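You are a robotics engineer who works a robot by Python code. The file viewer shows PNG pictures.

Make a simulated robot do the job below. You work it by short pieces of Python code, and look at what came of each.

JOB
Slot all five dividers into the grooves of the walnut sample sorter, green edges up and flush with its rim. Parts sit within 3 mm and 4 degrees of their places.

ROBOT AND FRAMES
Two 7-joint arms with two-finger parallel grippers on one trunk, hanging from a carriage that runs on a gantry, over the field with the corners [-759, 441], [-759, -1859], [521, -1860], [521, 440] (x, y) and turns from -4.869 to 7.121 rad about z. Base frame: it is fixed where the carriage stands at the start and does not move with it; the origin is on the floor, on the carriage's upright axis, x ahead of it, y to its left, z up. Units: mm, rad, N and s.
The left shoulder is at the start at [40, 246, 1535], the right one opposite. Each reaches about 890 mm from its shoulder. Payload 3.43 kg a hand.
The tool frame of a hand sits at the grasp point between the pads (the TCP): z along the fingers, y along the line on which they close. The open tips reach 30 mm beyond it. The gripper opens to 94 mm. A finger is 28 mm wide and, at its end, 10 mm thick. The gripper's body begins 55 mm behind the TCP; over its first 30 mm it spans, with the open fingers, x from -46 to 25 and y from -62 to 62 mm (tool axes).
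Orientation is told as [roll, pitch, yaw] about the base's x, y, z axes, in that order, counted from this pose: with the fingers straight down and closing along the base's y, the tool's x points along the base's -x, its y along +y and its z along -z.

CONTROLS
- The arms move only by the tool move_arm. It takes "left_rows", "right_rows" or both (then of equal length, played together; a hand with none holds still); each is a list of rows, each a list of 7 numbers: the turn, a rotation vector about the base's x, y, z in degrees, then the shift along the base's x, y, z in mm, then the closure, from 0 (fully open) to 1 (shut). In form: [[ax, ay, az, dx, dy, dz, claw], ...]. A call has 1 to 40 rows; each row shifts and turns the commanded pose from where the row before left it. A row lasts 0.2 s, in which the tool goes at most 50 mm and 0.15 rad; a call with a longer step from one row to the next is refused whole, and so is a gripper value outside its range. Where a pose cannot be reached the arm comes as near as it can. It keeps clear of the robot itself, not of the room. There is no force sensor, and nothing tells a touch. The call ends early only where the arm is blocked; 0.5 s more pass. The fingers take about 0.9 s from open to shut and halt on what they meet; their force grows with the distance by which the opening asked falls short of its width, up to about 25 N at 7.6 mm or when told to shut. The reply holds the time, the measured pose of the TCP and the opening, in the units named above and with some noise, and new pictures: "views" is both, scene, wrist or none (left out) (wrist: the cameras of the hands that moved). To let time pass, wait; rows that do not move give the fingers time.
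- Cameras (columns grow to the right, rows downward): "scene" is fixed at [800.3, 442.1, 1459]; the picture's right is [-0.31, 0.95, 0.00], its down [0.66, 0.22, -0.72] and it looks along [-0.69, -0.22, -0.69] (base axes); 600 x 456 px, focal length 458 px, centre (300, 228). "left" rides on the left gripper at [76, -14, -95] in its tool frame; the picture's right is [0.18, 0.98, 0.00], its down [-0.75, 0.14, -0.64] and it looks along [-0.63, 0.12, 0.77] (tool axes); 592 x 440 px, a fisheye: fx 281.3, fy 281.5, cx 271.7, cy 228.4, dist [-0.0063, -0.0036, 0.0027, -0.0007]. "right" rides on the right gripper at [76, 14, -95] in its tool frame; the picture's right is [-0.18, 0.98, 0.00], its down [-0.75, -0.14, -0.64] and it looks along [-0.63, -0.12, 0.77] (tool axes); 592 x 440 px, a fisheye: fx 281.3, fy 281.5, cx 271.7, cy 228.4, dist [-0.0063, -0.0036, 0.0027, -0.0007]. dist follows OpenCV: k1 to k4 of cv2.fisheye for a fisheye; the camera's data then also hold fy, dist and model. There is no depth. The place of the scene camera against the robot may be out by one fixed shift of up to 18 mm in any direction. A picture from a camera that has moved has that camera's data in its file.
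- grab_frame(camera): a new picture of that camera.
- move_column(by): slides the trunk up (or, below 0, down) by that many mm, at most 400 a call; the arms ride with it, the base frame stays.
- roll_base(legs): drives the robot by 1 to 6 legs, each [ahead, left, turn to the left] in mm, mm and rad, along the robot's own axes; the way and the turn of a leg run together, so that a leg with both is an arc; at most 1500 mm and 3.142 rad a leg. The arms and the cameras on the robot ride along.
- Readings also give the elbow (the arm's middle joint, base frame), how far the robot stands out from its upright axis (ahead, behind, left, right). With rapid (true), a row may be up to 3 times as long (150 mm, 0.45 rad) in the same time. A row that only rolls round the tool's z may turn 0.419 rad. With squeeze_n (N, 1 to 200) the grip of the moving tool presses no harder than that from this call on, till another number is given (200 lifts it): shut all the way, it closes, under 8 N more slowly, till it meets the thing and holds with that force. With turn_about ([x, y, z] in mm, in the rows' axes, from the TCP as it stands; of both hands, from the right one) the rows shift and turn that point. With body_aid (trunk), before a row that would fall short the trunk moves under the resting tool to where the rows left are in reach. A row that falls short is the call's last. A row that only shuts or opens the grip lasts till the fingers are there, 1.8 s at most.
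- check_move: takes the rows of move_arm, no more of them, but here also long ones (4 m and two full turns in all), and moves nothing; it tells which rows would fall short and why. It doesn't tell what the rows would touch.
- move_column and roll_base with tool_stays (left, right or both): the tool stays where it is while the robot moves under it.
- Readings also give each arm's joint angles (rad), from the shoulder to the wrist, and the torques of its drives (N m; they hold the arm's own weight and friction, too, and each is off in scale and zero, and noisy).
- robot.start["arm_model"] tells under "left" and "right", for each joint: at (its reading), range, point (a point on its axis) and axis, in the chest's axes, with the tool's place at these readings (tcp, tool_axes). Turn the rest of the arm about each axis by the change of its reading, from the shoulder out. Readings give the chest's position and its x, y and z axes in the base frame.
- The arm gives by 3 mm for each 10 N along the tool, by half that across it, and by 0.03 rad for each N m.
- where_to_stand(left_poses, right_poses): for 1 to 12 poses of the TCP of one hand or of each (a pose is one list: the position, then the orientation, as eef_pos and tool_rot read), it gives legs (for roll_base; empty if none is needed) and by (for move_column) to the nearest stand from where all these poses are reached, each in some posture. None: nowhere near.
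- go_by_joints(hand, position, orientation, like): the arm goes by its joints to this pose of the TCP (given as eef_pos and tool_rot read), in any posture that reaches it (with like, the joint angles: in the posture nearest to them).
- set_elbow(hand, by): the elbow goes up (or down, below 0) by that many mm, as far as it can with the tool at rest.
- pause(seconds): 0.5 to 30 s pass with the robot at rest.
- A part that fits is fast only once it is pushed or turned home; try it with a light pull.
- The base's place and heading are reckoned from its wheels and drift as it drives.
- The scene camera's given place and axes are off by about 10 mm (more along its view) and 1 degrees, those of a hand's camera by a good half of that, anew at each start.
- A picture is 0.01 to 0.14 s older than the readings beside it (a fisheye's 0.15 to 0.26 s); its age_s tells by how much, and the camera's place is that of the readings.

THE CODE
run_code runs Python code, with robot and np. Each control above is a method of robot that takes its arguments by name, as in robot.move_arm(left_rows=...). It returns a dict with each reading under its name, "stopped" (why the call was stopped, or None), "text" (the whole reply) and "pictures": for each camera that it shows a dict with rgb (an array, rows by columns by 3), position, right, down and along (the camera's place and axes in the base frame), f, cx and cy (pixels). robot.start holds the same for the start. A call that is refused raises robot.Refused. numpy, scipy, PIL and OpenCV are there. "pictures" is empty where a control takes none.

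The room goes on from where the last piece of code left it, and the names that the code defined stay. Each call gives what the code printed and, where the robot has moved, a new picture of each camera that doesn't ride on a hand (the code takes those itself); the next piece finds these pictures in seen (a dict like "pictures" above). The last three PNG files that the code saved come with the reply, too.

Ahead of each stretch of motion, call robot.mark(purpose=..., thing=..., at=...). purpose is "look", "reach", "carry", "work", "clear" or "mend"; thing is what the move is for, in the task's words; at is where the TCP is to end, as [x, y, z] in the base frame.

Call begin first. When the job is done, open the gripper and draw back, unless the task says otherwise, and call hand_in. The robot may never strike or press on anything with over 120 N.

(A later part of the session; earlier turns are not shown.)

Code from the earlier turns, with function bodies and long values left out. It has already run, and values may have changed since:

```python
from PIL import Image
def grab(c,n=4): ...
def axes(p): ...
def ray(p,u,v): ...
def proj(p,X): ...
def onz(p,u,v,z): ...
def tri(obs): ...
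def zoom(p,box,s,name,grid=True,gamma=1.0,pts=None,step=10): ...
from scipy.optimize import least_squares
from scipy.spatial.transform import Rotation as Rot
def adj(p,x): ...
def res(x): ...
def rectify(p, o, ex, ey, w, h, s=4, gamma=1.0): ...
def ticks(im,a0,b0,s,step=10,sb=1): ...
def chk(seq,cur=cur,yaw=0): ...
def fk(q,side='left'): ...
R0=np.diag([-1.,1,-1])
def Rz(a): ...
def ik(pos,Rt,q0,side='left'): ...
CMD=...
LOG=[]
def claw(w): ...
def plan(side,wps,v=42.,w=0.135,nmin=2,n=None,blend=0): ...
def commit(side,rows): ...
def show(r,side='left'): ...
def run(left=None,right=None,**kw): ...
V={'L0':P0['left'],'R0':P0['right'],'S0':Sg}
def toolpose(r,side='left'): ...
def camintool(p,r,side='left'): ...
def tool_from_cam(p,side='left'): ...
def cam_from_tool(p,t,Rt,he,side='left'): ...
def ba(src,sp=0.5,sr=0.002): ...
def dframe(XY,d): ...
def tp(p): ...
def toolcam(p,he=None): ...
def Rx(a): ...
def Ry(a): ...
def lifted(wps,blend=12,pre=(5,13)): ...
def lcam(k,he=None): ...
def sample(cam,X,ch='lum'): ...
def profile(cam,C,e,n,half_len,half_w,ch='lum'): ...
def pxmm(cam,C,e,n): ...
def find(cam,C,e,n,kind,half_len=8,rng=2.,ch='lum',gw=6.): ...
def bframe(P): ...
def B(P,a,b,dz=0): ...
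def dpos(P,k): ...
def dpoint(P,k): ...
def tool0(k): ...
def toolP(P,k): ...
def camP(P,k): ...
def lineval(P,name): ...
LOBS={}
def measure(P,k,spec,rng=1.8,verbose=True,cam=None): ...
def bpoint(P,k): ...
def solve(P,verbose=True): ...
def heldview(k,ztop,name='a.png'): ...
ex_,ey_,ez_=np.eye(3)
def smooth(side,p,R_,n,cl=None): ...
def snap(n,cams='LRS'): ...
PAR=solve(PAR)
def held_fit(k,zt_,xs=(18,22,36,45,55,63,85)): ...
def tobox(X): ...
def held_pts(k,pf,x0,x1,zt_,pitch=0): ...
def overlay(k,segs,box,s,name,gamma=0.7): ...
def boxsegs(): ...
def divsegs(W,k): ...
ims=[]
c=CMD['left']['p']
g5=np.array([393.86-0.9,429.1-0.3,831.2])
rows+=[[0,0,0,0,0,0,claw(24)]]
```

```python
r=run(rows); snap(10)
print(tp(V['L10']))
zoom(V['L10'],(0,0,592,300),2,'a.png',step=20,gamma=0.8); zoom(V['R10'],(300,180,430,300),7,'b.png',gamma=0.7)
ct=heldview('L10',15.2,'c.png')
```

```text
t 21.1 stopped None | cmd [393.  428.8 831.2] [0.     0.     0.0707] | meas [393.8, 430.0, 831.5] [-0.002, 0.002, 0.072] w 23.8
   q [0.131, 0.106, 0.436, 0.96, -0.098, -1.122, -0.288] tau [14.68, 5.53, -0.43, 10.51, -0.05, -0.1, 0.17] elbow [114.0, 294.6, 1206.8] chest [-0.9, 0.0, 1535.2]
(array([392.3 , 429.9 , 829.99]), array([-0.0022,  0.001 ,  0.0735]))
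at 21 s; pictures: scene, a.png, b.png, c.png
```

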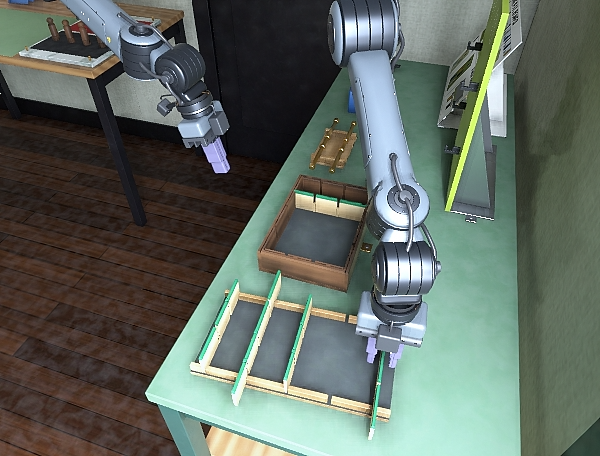

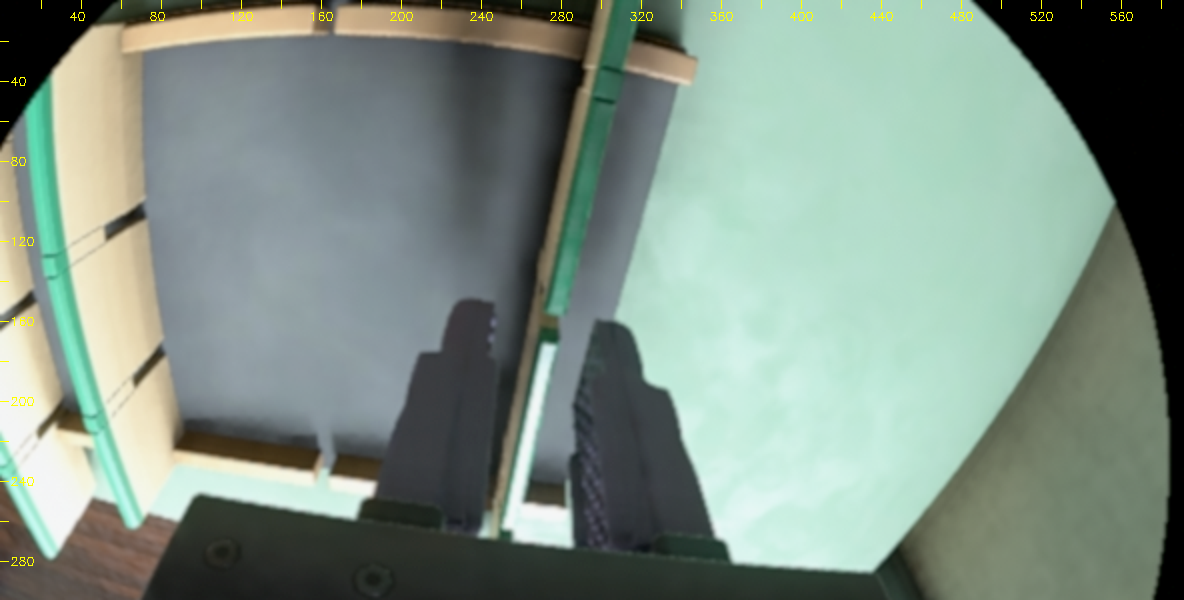

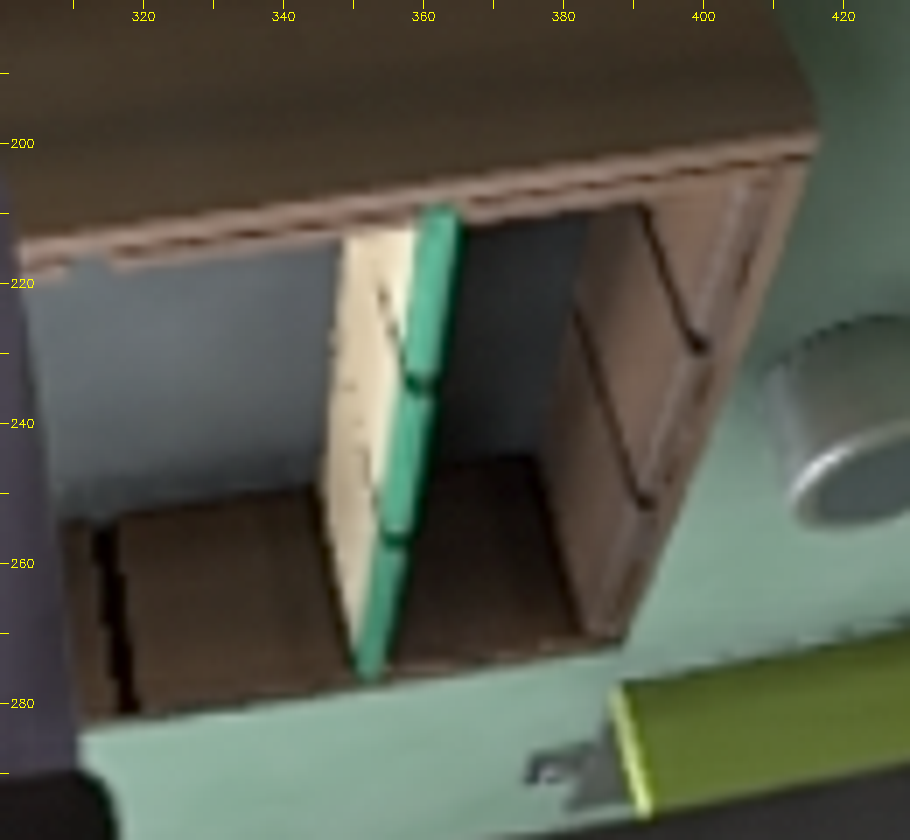

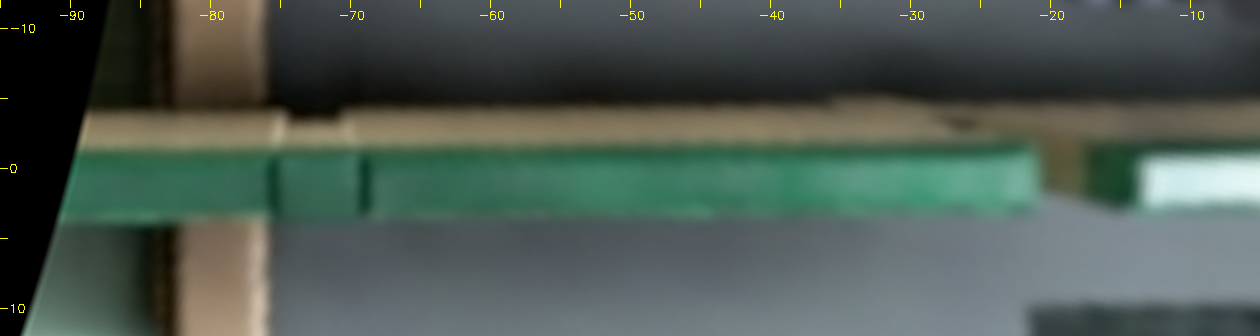

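```python
r=run([[0,0,0,0,0.4,0,1.0],[0,0,0,0,0,0,1.0],[0,0,0,0,0,0,1.0],[0,0,0,0,0,0,1.0]])
snap(11,'LS'); print(tp(V['L11']))
ct=heldview('L11',15.2,'c.png')
im=rectify(ct,[14,-25,40],[0,1,0],[0,0,-1],50,90,9,0.7); Image.fromarray(ticks(im,-25,40,9,step=5,sb=-1)).save('b.png')
```

```text
t 22.5 stopped None | cmd [393.  429.2 831.2] [0.     0.     0.0707] | meas [393.4, 430.0, 831.3] [-0.002, 0.002, 0.072] w 4.5
   q [0.129, 0.106, 0.436, 0.96, -0.098, -1.122, -0.288] tau [15.5, 5.93, -0.28, 10.36, -0.05, -0.02, 0.17] elbow [112.4, 293.8, 1206.6] chest [-0.9, 0.0, 1535.2]
(array([392.  , 429.77, 829.78]), array([-0.0019,  0.0012,  0.0728]))
at 23 s; pictures: scene, c.png, b.png
```

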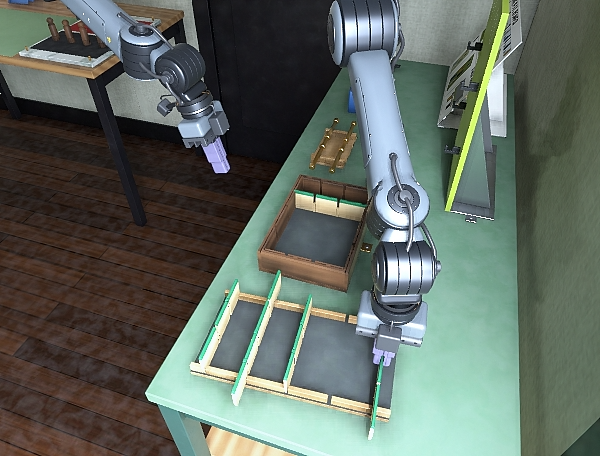

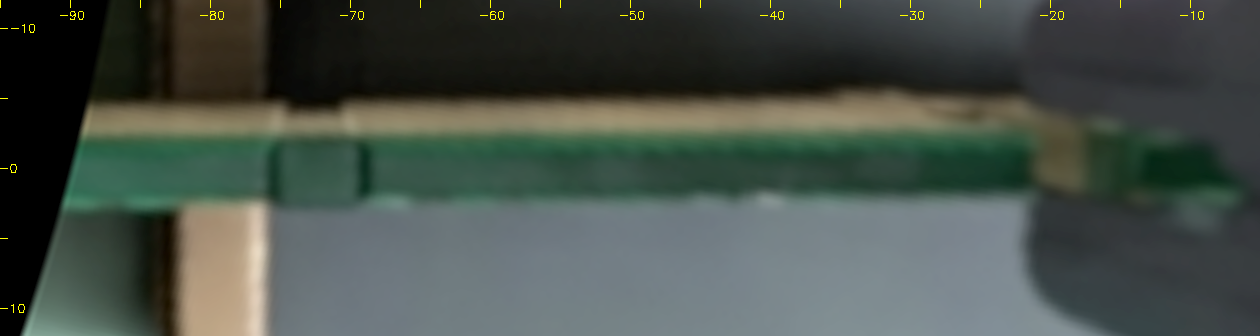

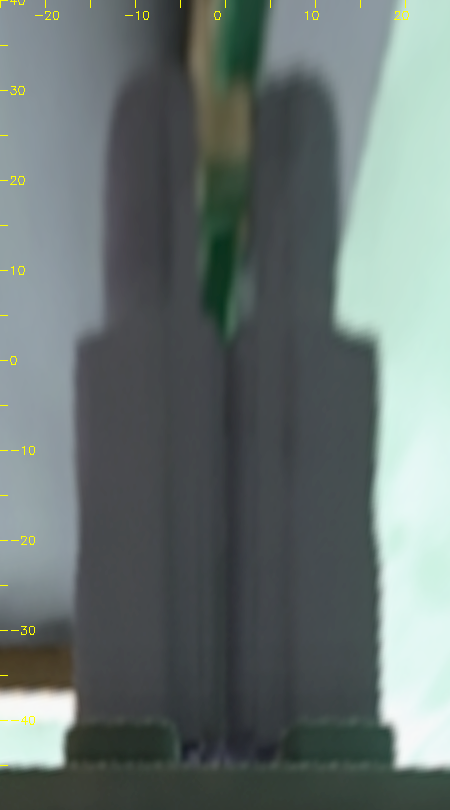

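```python
robot.mark(purpose='carry',thing='long divider with two notches up',at=[119,211,831])
c=CMD['left']['p']
r=run(smooth('left',c+[0,0,28],CMD['left']['R'],5))
snap(12,'LS'); print(tp(V['L12']))
ct=heldview('L12',15.2,'c.png')
im=rectify(ct,[14,-25,40],[0,1,0],[0,0,-1],50,90,9,0.7); Image.fromarray(ticks(im,-25,40,9,step=5,sb=-1)).save('b.png')
zoom(V['S12'],(350,270,420,450),6,'a.png')
```

```text
t 24.0 stopped None | cmd [393.  429.2 859.2] [0.     0.     0.0707] | meas [391.9, 429.3, 859.6] [-0.002, 0.002, 0.072] w 4.5
   q [0.087, 0.082, 0.45, 1.108, -0.11, -1.222, -0.279] tau [15.31, 6.03, -0.54, 11.11, 0.04, -0.16, 0.19] elbow [96.7, 286.0, 1201.4] chest [-0.9, 0.0, 1535.2]
(array([393.5 , 428.07, 858.88]), array([-0.0022,  0.0012,  0.0731]))
at 24 s; pictures: scene, c.png, b.png, a.png
```

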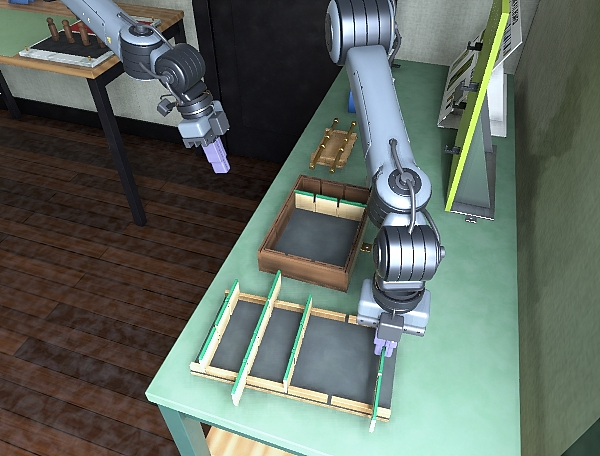

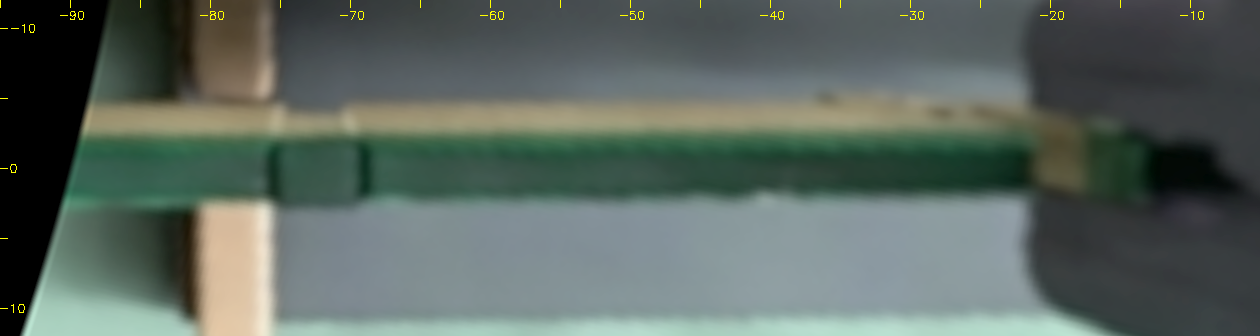

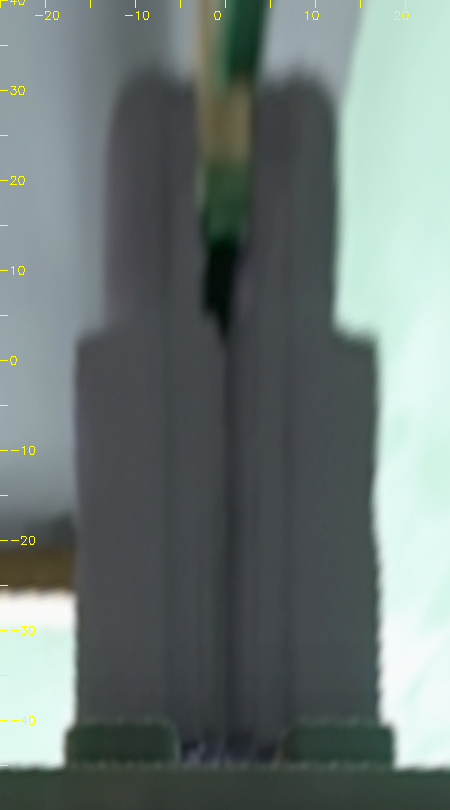

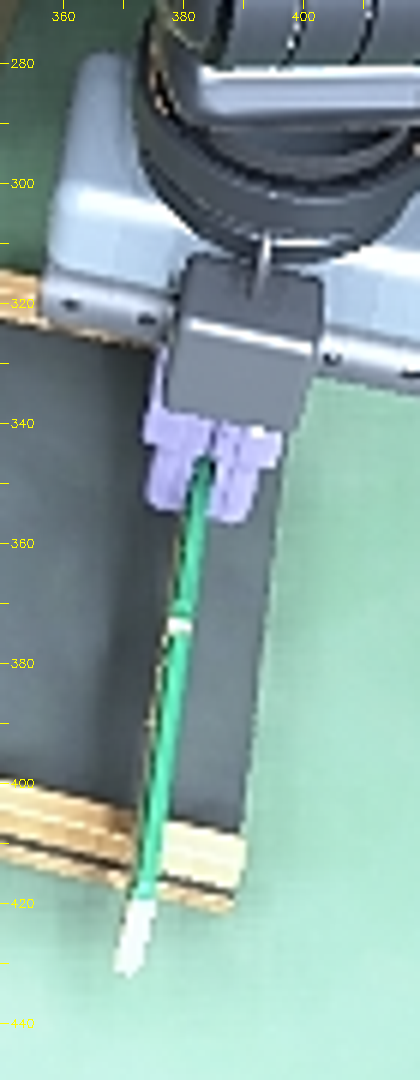

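```python
pf=held_fit('L12',15.2,xs=(26,36,45,55,63,85)); print(pf)
ct=toolcam(V['L12'],PAR['heL'])
na=75.4+find(ct,[75.4,0.3,15.2],ey_,ex_,'dark',1,2,'g')[0]; nb=69+find(ct,[69,0.3,15.2],ey_,ex_,'dark',1,2,'g')[0]; n1=21.3+find(ct,[21.3,0,15.2],ey_,ex_,'up',1,2,'gr')[0]
print(na,nb,n1)
xn=(na+nb)/2
tgt=B(PAR,PAR['c'][0]+xn,PAR['p'][0]-pf[1],69.5); yw=np.degrees(PAR['box'][3]+pf[0]); print(tgt,yw)
c=CMD['left']['p']
rows=plan('left',[([c[0],c[1],900],4.05,1.0),([tgt[0],tgt[1],903],yw,1.0),(tgt,yw,1.0)],blend=12)
rows+=[[0,0,0,0,0,0,1.0]]
print(np.round(rows,1))
r=run(rows); snap(13); print(tp(V['L13']))
zoom(V['L13'],(0,0,592,300),2,'a.png',step=20,gamma=0.7); zoom(V['R13'],(160,170,440,320),5,'b.png',gamma=0.7); zoom(V['S13'],(255,150,385,295),8,'c.png',gamma=0.8)
```

```text
[[26.   36.   45.   55.   63.   85.  ]
 [ 0.15  0.65  0.55  0.65  0.7   0.9 ]
 [-0.2  -0.2  -0.15 -0.05  0.    0.15]
 [-1.5  -1.5  -1.5  -1.5  -1.5  -1.5 ]
 [ 1.09  1.85  1.6   2.57  2.91  5.68]]
[ 0.00750616 -0.1138079 ]
75.50000000000017 68.90000000000015 21.250000000000156
[118.00467466 211.48093223 885.31362881] 0.13822093555575565
[[  0.    0.   -0.   -0.1  -0.1  21.5   1. ]
 [  0.    0.   -0.3 -18.3 -14.5  19.5   1. ]
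 [  0.    0.   -0.5 -33.  -26.2   0.4   1. ]
 [  0.    0.   -0.5 -33.1 -26.2   0.4   1. ]
 [  0.    0.   -0.5 -33.1 -26.2   0.4   1. ]
 [  0.    0.   -0.5 -33.1 -26.2   0.4   1. ]
 [  0.    0.   -0.5 -33.1 -26.2   0.4   1. ]
 [  0.    0.   -0.5 -33.1 -26.2   0.4   1. ]
 [  0.    0.   -0.5 -33.1 -26.2   0.4   1. ]
 [  0.    0.   -0.4 -22.5 -17.9  -5.    1. ]
 [  0.    0.    0.   -2.3  -1.9 -12.4   1. ]
 [  0.    0.    0.    0.    0.    0.    1. ]]
t 26.5 stopped None | cmd [118.  211.5 885.3] [0.     0.     0.0024] | meas [117.8, 211.9, 884.9] [0.0, 0.004, 0.002] w 4.5
   q [-0.798, -0.065, -0.093, 1.861, 0.229, -1.058, -0.182] tau [-6.87, -1.14, -1.28, 10.23, -0.06, -0.03, 0.18] elbow [-180.4, 219.9, 1277.1] chest [-0.8, -0.1, 1535.4]
(array([118.66, 210.18, 885.36]), array([0.0014, 0.0034, 0.0006]))
at 26 s; pictures: scene, a.png, b.png, c.png
```

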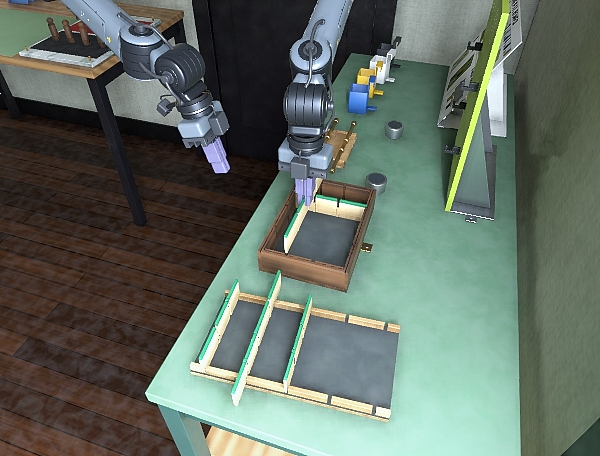

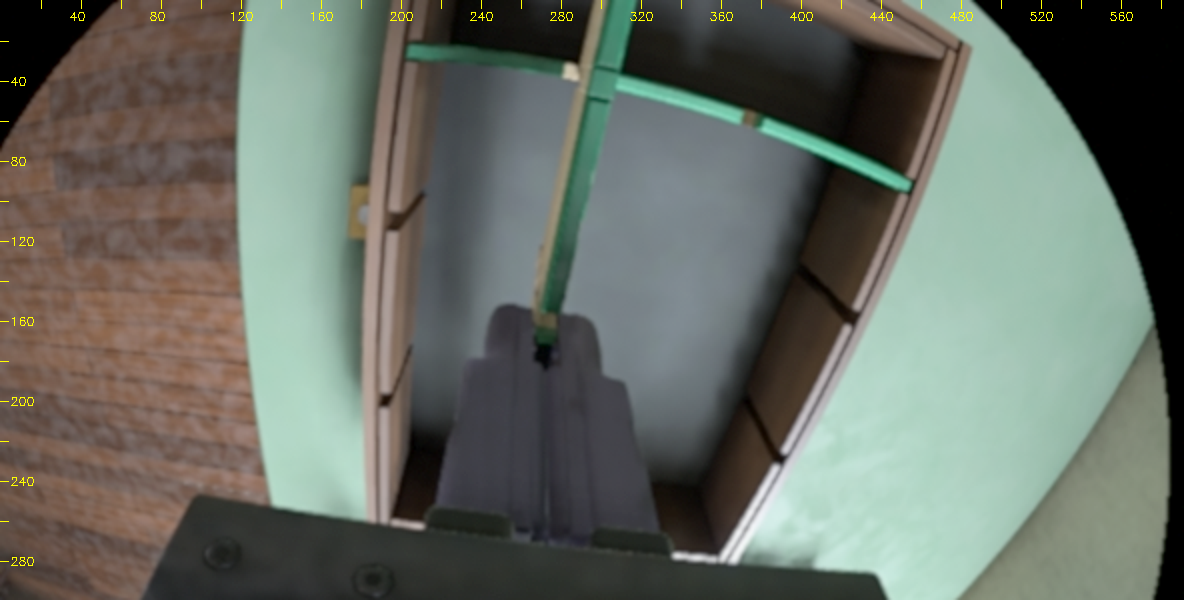

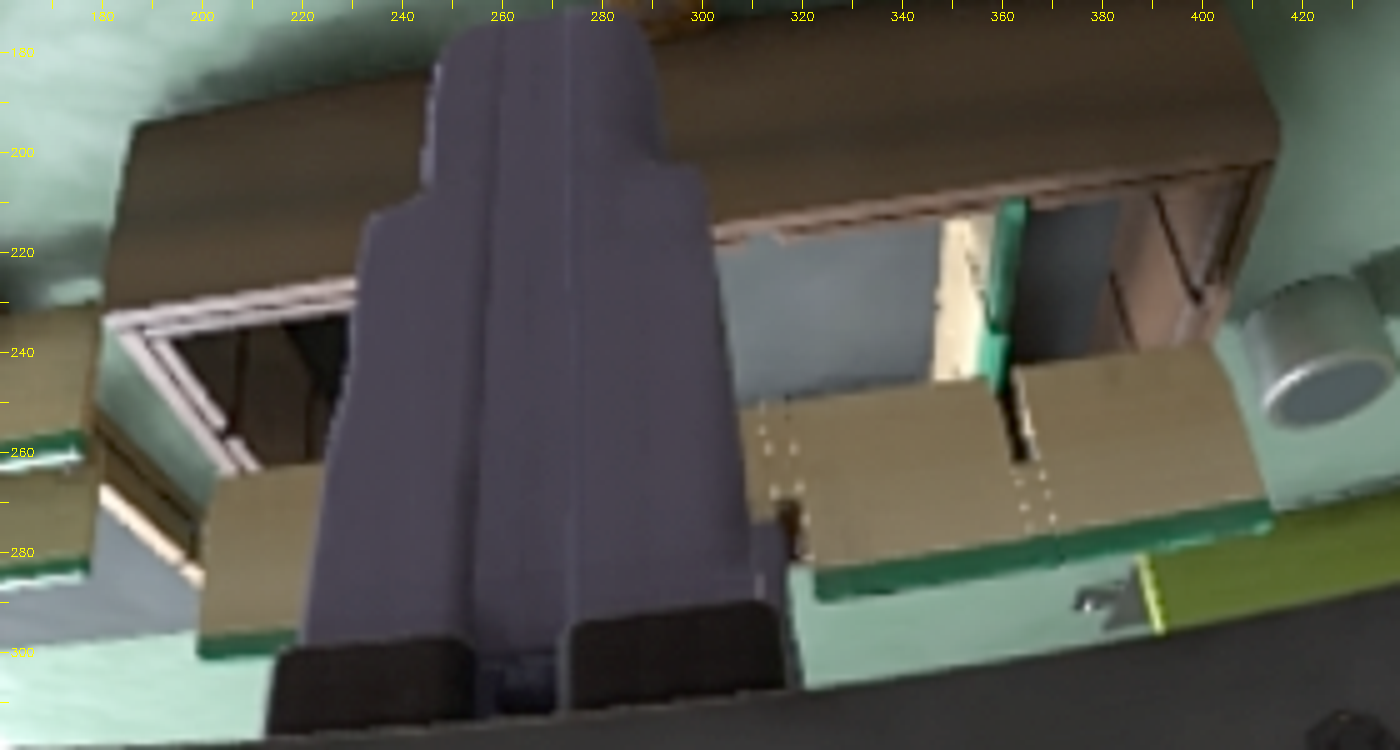

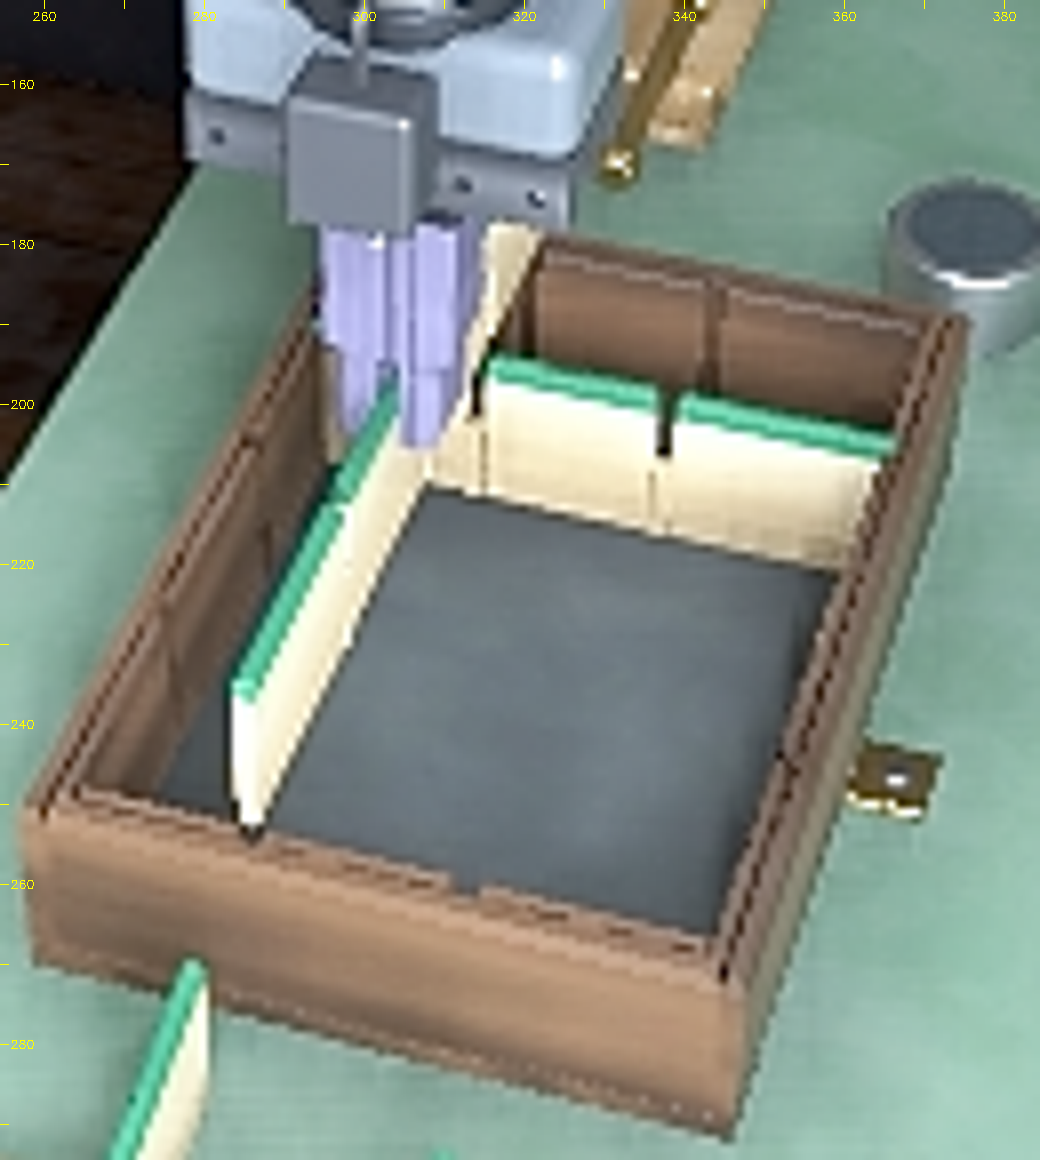

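```python
r=robot.pause(seconds=0.5); LOG.append(r); show(r); snap(14); print(tp(V['L14']))
spec={'sy1':[20,35,75,90,130,155,205,230],'oy1':[15,40,80,140,175,210],'sy0':[75,90,130,155,200,225],'oy0':[40,75,140,170,205],
 'sx0':[150],'sx1':[150,160],'c1':[2.5,167.5],'c2':[167.5,2.5]}
LOBS['L14']=measure(PAR,'L14',spec,rng=2.5)
PAR=solve(PAR); HE=PAR['heL']
```

```text
t 27.0 stopped None | cmd [118.  211.5 885.3] [0.     0.     0.0024] | meas [117.9, 212.3, 885.2] [0.0, 0.004, 0.002] w 4.5
   q [-0.798, -0.066, -0.091, 1.861, 0.229, -1.059, -0.182] tau [-6.51, -0.57, -1.39, 10.11, 0.04, -0.05, 0.12] elbow [-180.4, 219.9, 1277.1] chest [-0.9, 0.0, 1535.4]
(array([118.64, 210.46, 885.64]), array([0.0012, 0.0037, 0.0006]))
sy1 20:-0.10(18) 35:-0.10(18) 75:-0.15(18) 90:-0.15(20) 130:-0.20(23) 155:-0.20(24) 205:-0.25(27) 230:-0.25(27)
oy1 15:-0.75(10) 40:-0.70(10) 80:-0.75(9) 140:-0.65(8) 175:-0.55(7) 210:-0.50(5)
sy0 75:-0.75(13) 90:-0.70(16) 130:-0.80(19) 155:-0.90(19) 200:-0.85(14) 225:-0.80(18)
oy0 75:-0.70(5) 140:-0.85(6) 170:-0.80(7) 205:-0.45(11)
sx0 150:-0.50(12)
sx1 150:-2.50(1)X 160:-2.50(1)X
c1 2:-0.37(19,w6.7) 167:-0.55(25,w6.6)
c2 167:-0.12(32,w6.2) 2:-0.17(24,w6.2)
{'ptL0': 1.14, 'ptL1': 0.64, 'ptL2': 0.72, 'ptL4': 0.57, 'ptR0': 0.83, 'ptR4': 0.64, 'ptR5': 1.2, 'ptS0': 1.34, 'lnL4': 0.64, 'lnL5': 0.64, 'lnL14': 0.47, 'fing': 0.5, 'prior': 0.79, 'pose': 0.85}
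heL [-1.9121  1.8156 -3.0401 -0.0086 -0.004   0.0037]  sd [0.4684 0.2782 1.2214 0.0011 0.0012 0.0016]
heR [1.6567 1.0641 1.6482 0.0016 0.0041 0.0027]  sd [0.9458 0.9346 1.5107 0.0025 0.0026 0.0022]
sc [  3.6736 -17.7334   6.3887   0.0005   0.0008  -0.0015]  sd [1.7366 2.9221 2.5368 0.0038 0.0026 0.0018]
box [ -9.8876 161.3184 816.0154  -0.0047]  sd [0.49   0.4883 1.244  0.0015]
dim [250.1233 170.2486   5.8814]  sd [0.4574 0.3303 0.092 ]
c [ 55.3935 110.199  180.0143]  sd [0.2264 0.2464 0.3446]
p [ 50.3935 105.1635]  sd [0.2197 0.243 ]
gap [0.8608 1.0773]  sd [0.334  0.2374]
zt [816.0684]  sd [1.26]
fing [14.3385  0.7613]  sd [0.7279 0.3469]
D1 [324.586  145.5104   0.0652]  sd [0.5502 0.5114 0.0036]
D2 [280.4025 212.4705   0.0639]  sd [0.5019 0.471  0.0025]
D3 [315.752  284.4168   0.0664]  sd [0.4817 0.4207 0.0028]
D4 [311.1371 354.3218   0.0656]  sd [0.4776 0.3988 0.0027]
D5 [266.2537 421.1078   0.0651]  sd [0.5243 0.4532 0.0026]
vL0 [ 0.1202  0.3391  0.1837  0.0004 -0.0002  0.0012]  sd 
vL1 [-0.4433  0.1202  0.4716 -0.001  -0.0003  0.0004]  sd 
vL2 [-0.1875 -0.7404 -0.2604 -0.0004  0.0004 -0.0012]  sd 
vL4 [ 0.3563 -0.9723 -0.9816 -0.0006 -0.0012 -0.0018]  sd 
vR0 [ 0.1589  0.3     0.0113  0.0009 -0.0015  0.0002]  sd 
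vR4 [ 0.9267 -0.1289  0.1479 -0.0003 -0.0006 -0.0053]  sd 
vL5 [-0.6774  0.408   0.8909  0.0003 -0.0001 -0.0001]  sd 
vR5 [-0.3723 -0.0546 -0.2634 -0.0014 -0.0003  0.0021]  sd 
vL14 [ 0.2185  0.2904 -0.2476  0.0004  0.      0.0003]  sd
at 27 s; pictures: scene
```

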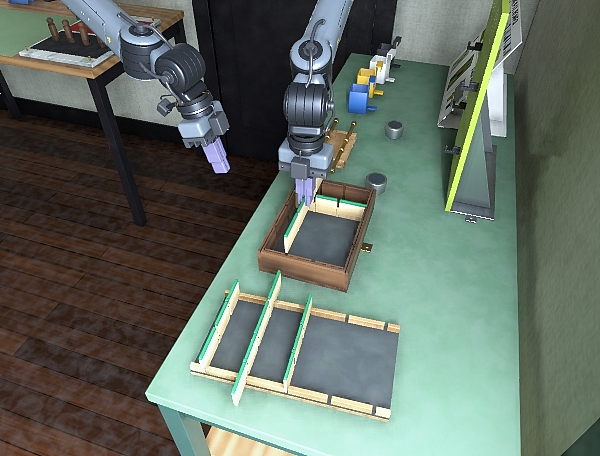

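```python
pf=held_fit('L14',15.2,xs=(26,36,45,55,63,85)); print(pf)
ct=heldview('L14',15.2,'c.png')
na=75.4+find(ct,[75.4,0.3,15.2],ey_,ex_,'dark',1,2,'g')[0]; nb=69+find(ct,[69,0.3,15.2],ey_,ex_,'dark',1,2,'g')[0]; xn=(na+nb)/2; print(na,nb)
x1=xn+PAR['c'][0]-1; W=held_pts('L14',pf,x1-248.1,x1,15.2); print(tobox(W).round(2),'groove v',PAR['p'][0])
def boxview(k,u0,v0,w,h,s,name,gamma=0.7,dz=0):
    o,ex,ey=bframe(PAR); im=rectify(camP(PAR,k),B(PAR,u0,v0+h,dz),ex,-ey,w,h,s,gamma); im=ticks(im,u0,v0+h,s,step=5 if s>=8 else 10,sb=-1)
    if name: Image.fromarray(im).save(name)
    return im
boxview('L14',35,-10,40,190,6,'a.png')
cam=camP(PAR,'L14'); o,ex,ey=bframe(PAR)
for vv in [15,30,70,90,125,150]: print('D4 u at v',vv,np.round(find(cam,B(PAR,55.4,vv),ey,ex,'bar',4,2,'gr',gw=4.5),2))
print('D4 notch p1',np.round(find(cam,B(PAR,55.4,PAR['p'][1]),ex,ey,'gap',1,2,'gr',gw=6.3),2), 'p0 low edge',np.round(find(cam,B(PAR,55.4,PAR['p'][0]-3.15),ex,ey,'down',1,2,'gr'),2))
overlay('S14',boxsegs()+divsegs(W,'L14'),(270,165,335,265),11,'b.png')
```

```text
[[26.   36.   45.   55.   63.   85.  ]
 [-0.35  0.5   0.65  0.6   0.6   0.9 ]
 [-0.2  -0.15 -0.1   0.05  0.15  0.3 ]
 [-1.5   1.45  1.1   0.8   0.75  0.8 ]
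 [ 1.36  2.58  5.73  7.49  8.75  9.39]]
[ 0.00905772 -0.17483319]
75.20000000000016 68.65000000000015
[[249.87  50.46  53.48]
 [  1.76  51.14  54.45]
 [249.68  50.51   5.48]
 [  1.57  51.19   6.45]] groove v 50.39347575611274
D4 u at v 15 [0.03 4.6  5.05]
D4 u at v 30 [-0.15  3.57  5.  ]
D4 u at v 70 [ 0.28 12.14  4.85]
D4 u at v 90 [ 0.25 13.24  4.9 ]
D4 u at v 125 [ 0.23 14.99  5.05]
D4 u at v 150 [ 0.28 15.69  5.25]
D4 notch p1 [-0.65 11.11  6.7 ] p0 low edge [-1.1   5.88  0.  ]
at 27 s; pictures: c.png, a.png, b.png
```

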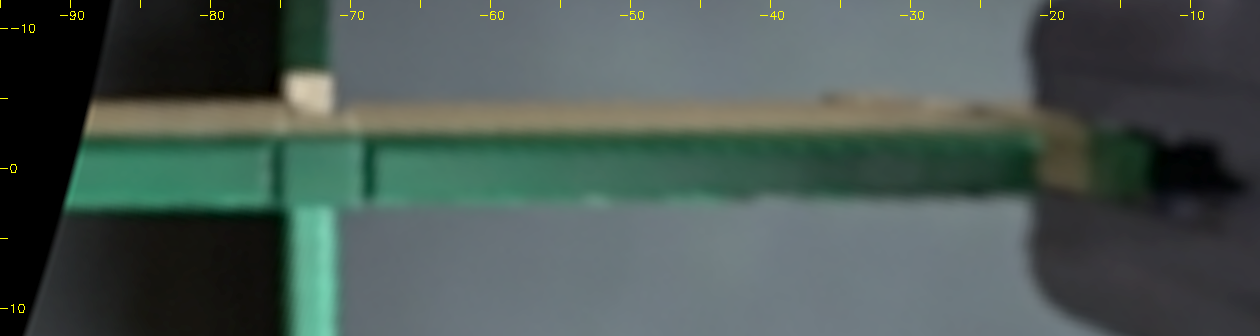

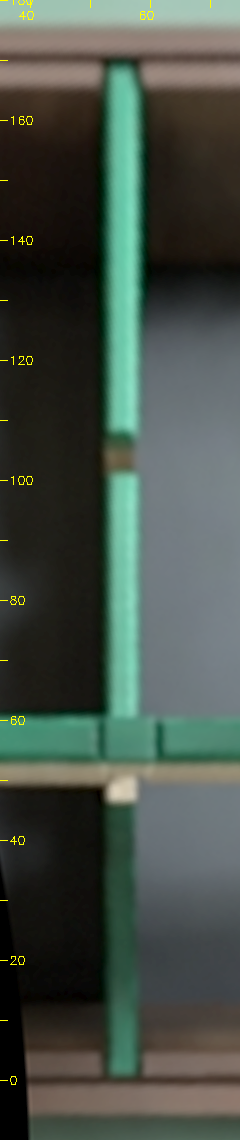

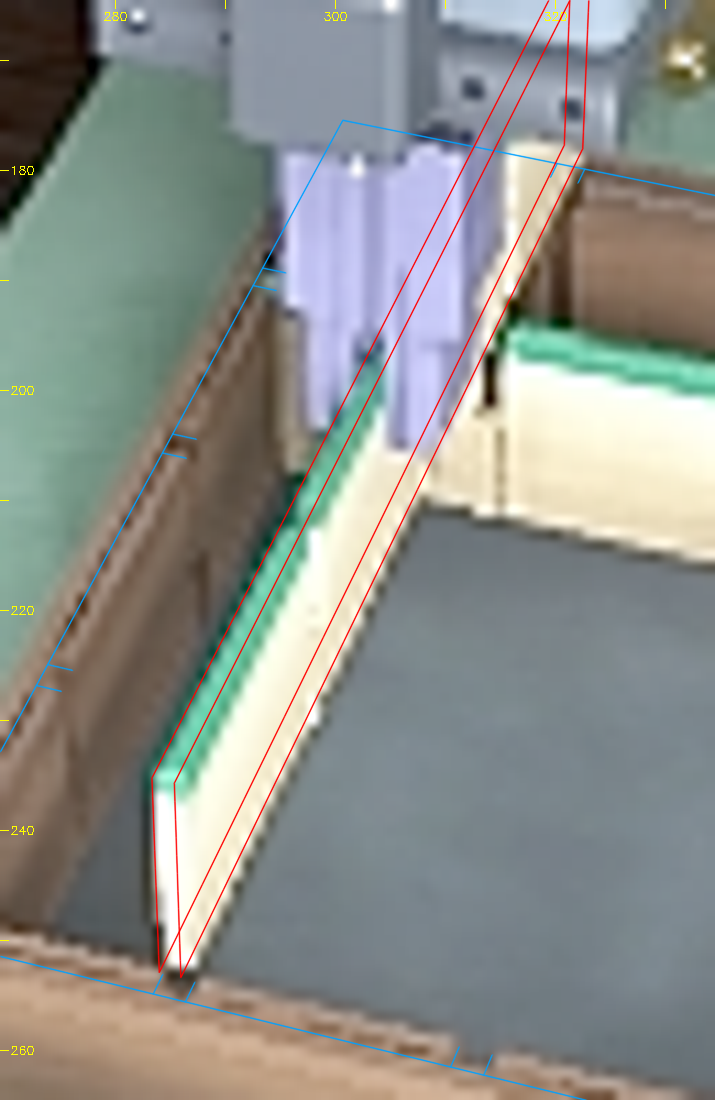

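```python
rows=[[0,0,0,-0.5,-0.7,-1.5,1.0],[0,0,0,-0.1,-0.2,-3,1.0],[0,0,0,0,0,-4,1.0],[0,0,0,0,0,-4,1.0],[0,0,0,0,0,-2.5,1.0],[0,0,0,0,0,0,1.0]]
r=run(rows); snap(15); print(tp(V['L15']))
ct=heldview('L15',15.2,'c.png'); zoom(V['R15'],(160,170,440,320),5,'b.png',gamma=0.7); zoom(V['S15'],(255,150,385,295),7,'a.png',gamma=0.8)
```

```text
t 28.2 stopped None | cmd [117.4 210.6 870.3] [0.     0.     0.0024] | meas [118.3, 210.3, 871.5] [0.0, 0.004, 0.002] w 4.5
   q [-0.775, -0.073, -0.08, 1.803, 0.211, -1.026, -0.173] tau [-6.31, -0.59, -1.53, 9.88, 0.12, -0.06, 0.15] elbow [-174.8, 219.9, 1270.2] chest [-0.9, 0.0, 1535.4]
(array([118.15, 209.23, 870.07]), array([0.0011, 0.0033, 0.003 ]))
at 28 s; pictures: scene, c.png, b.png, a.png
```

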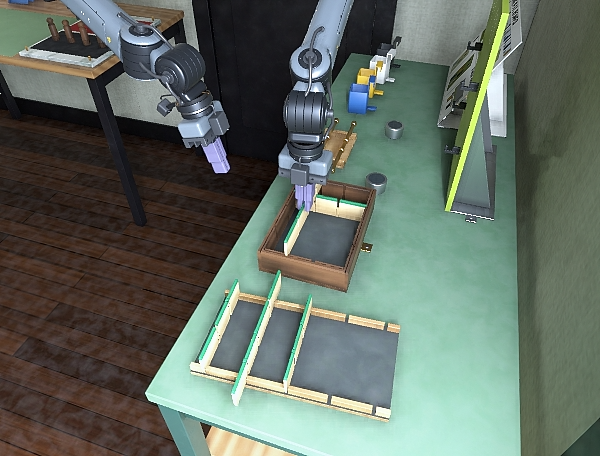

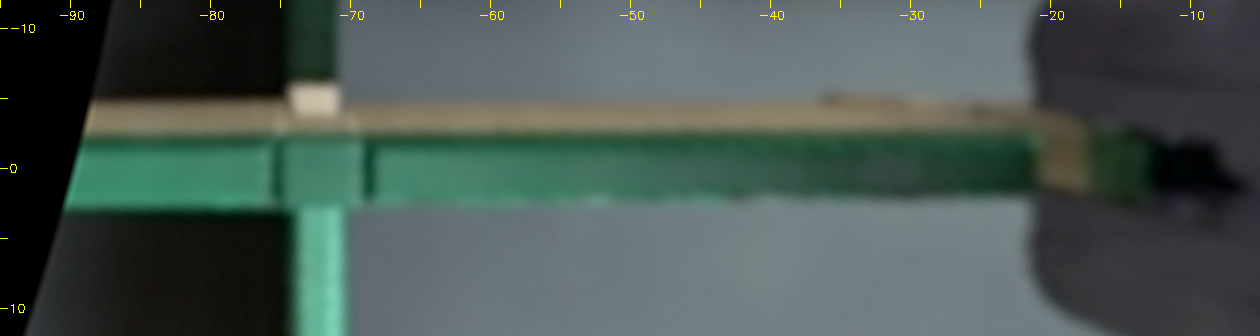

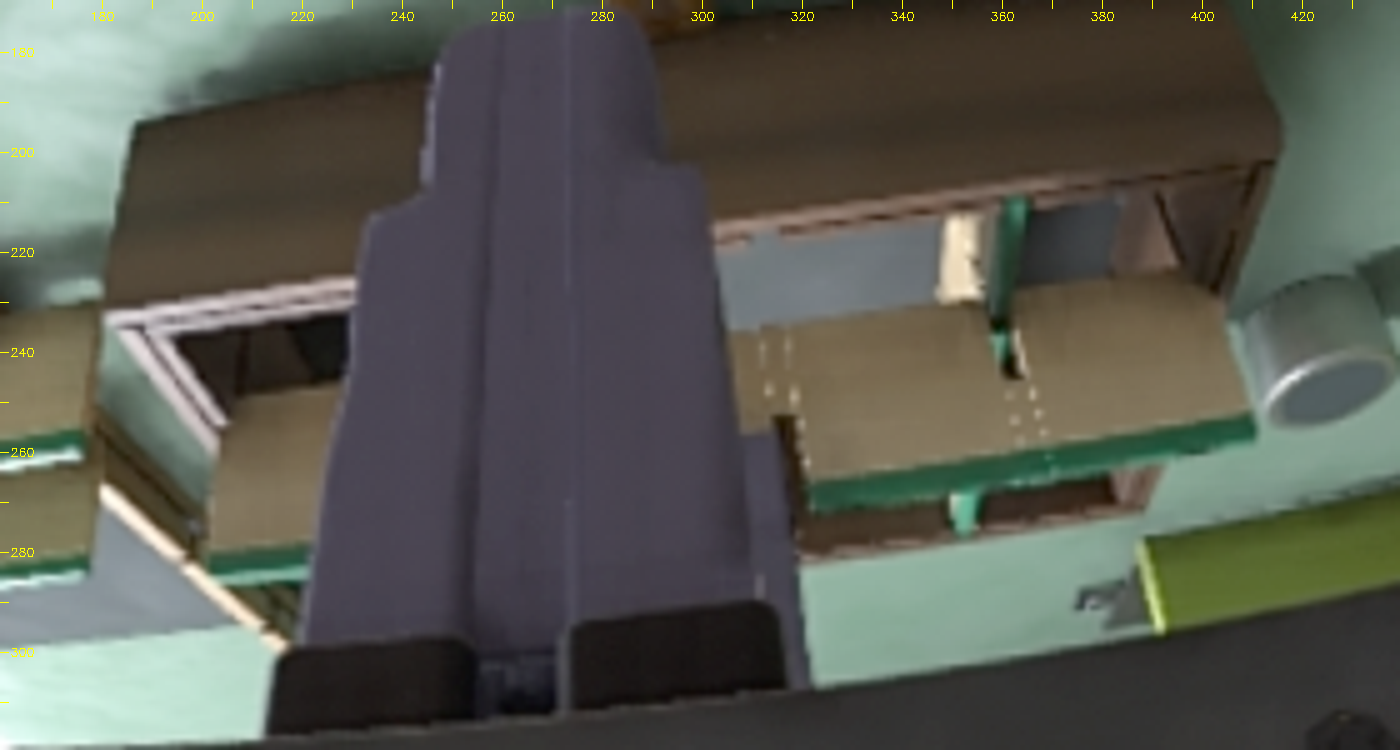

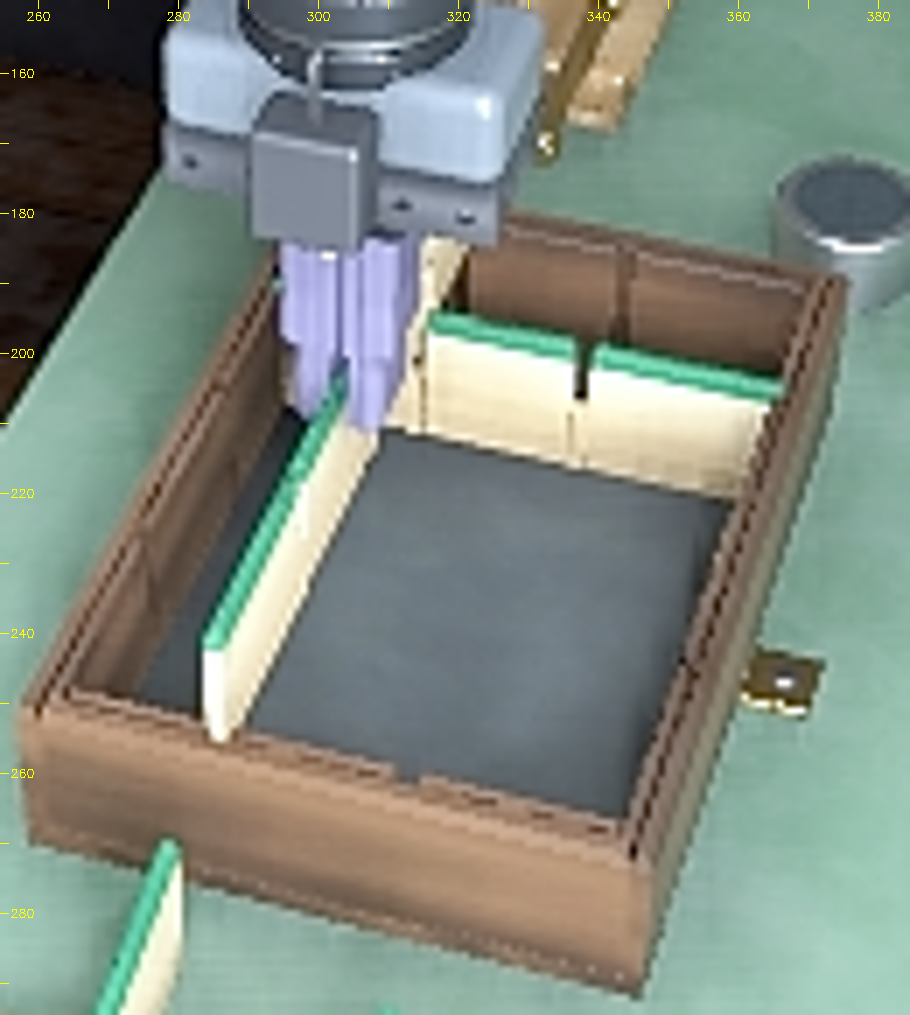

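```python
def locate(k,spec,rng=2.5,verbose=False):
    """fit only this view's pose against the known box"""
    PAR.setdefault('v'+k,np.zeros(6))
    for it in range(2):
        ls=measure(PAR,k,spec,rng=rng if it==0 else 1.2,verbose=verbose and it==1)
        c0=dict(V[k]); c0['right'],c0['down'],c0['along']=np.eye(3); rays=np.array([ray(c0,*l[1]) for l in ls]); ob,ex,ey=bframe(PAR)
        def res(d):
            Q=dict(PAR); Q['v'+k]=d; cam=camP(Q,k); dd=rays@axes(cam); X=cam['position']+dd*((ob[2]-cam['position'][2])/dd[:,2:3])-ob
            return np.r_[[((X[i]@(ex,ey)[lineval(Q,l[0])[0]])-lineval(Q,l[0])[1])*l[2]/(0.6 if l[0][0]=='o' else 0.25) for i,l in enumerate(ls)],d[:3]/[.9,.9,1.2],d[3:]/0.002]
        s=least_squares(res,PAR['v'+k],x_scale='jac',loss='soft_l1'); PAR['v'+k]=s.x
    t,Rt=toolP(PAR,k); print(k,'n',len(ls),'rms %.2f'%np.sqrt(np.mean(s.fun**2)),'d',s.x.round(4),'tool',t.round(2),Rot.from_matrix(Rt@R0.T).as_euler('xyz').round(4))
specL={'sy1':[20,35,75,90,130,155,205],'oy1':[15,40,80,140,175,210],'sy0':[75,90,130,155,200],'oy0':[75,140,170,205],'c1':[2.5,167.5],'c2':[167.5,2.5]}
locate('L15',specL)
W=held_pts('L15',pf,x1-248.1,x1,15.2); print(tobox(W).round(2),'groove v',PAR['p'][0])
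cam=camP(PAR,'L15')
for vv in [30,70,90]: print('D4 u at v',vv,np.round(find(cam,B(PAR,55.4,vv),ey,ex,'bar',4,2,'gr',gw=4.5),2))
print('D4 notch p1',np.round(find(cam,B(PAR,55.4,PAR['p'][1]),ex,ey,'gap',1,2,'gr',gw=6.3),2))
```

```text
L15 n 26 rms 0.50 d [-0.2782  1.3525  0.6051  0.002  -0.     -0.0009] tool [117.94 211.12 871.39] [0.0025 0.0036 0.0016]
[[249.33  49.93  39.73]
 [  1.22  50.6   40.63]
 [249.16  50.04  -8.27]
 [  1.05  50.72  -7.37]] groove v 50.39347575611274
D4 u at v 30 [-0.27  3.21  5.05]
D4 u at v 70 [ 0.35 12.49  4.8 ]
D4 u at v 90 [ 0.35 13.52  4.8 ]
D4 notch p1 [-0.75 10.95  6.7 ]
at 28 s; pictures: none, as the robot has not moved
```

```python
def load(r,ref):
    """upward force (N) estimated from the elbow torque change, and z error"""
    q=np.array(r['left_joint angles']); J=(fk(q+np.eye(7)[3]*1e-4)[0]-fk(q)[0])/1e-4/1000
    dz=(r['left_eef_pos'][2]+tool_from_cam(robot.grab_frame(camera='left')['pictures']['left'])[0][2])/2-CMD['left']['p'][2]
    return -(r['left_joint torques'][3]-ref['left_joint torques'][3])/J[2],dz
ref=LOG[-1]
rows=[[0,0,0.14,0,-0.3,-4,1.0],[0,0,0,0,0,-6,1.0],[0,0,0,0,0,-5,1.0],[0,0,0,0,0,-4,1.0],[0,0,0,0,0,-2.5,1.0]]
r=run(rows); F,dz=load(r,ref); print('load',F,dz)
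if F<7 and dz<2.5:
    c=CMD['left']['p']; r=run(smooth('left',[c[0],c[1],829.3],CMD['left']['R'],4)+[[0,0,0,0,0,0,1.0]]); print('load',load(r,ref))
snap(16); print(tp(V['L16']))
zoom(V['L16'],(100,0,560,300),3,'c.png',gamma=.7); zoom(V['R16'],(160,170,440,320),5,'b.png',gamma=0.7); zoom(V['S16'],(255,150,385,295),7,'a.png',gamma=0.8)
```

```text
t 29.6 stopped None | cmd [117.4 210.3 848.8] [0.     0.     0.0049] | meas [118.0, 209.4, 848.6] [0.0, 0.004, 0.002] w 4.5
   q [-0.738, -0.082, -0.061, 1.719, 0.183, -0.979, -0.161] tau [-5.79, -1.02, -1.34, 9.43, -0.05, 0.03, 0.14] elbow [-161.5, 216.8, 1265.7] chest [-0.9, 0.0, 1535.4]
load 1.6074724494121306 -0.473096757575604
t 30.7 stopped None | cmd [117.4 210.3 829.3] [0.     0.     0.0049] | meas [117.8, 210.3, 831.9] [0.0, 0.002, 0.002] w 4.5
   q [-0.705, -0.087, -0.049, 1.648, 0.164, -0.939, -0.15] tau [-6.39, -0.74, -1.1, 7.76, -0.06, 0.42, 0.17] elbow [-154.3, 213.3, 1255.7] chest [-0.9, 0.1, 1535.6]
load (np.float64(7.799581876850616), np.float64(2.0089740199443895))
(array([118.95, 210.36, 830.72]), array([0.0017, 0.0014, 0.0012]))
at 31 s; pictures: scene, c.png, b.png, a.png
```

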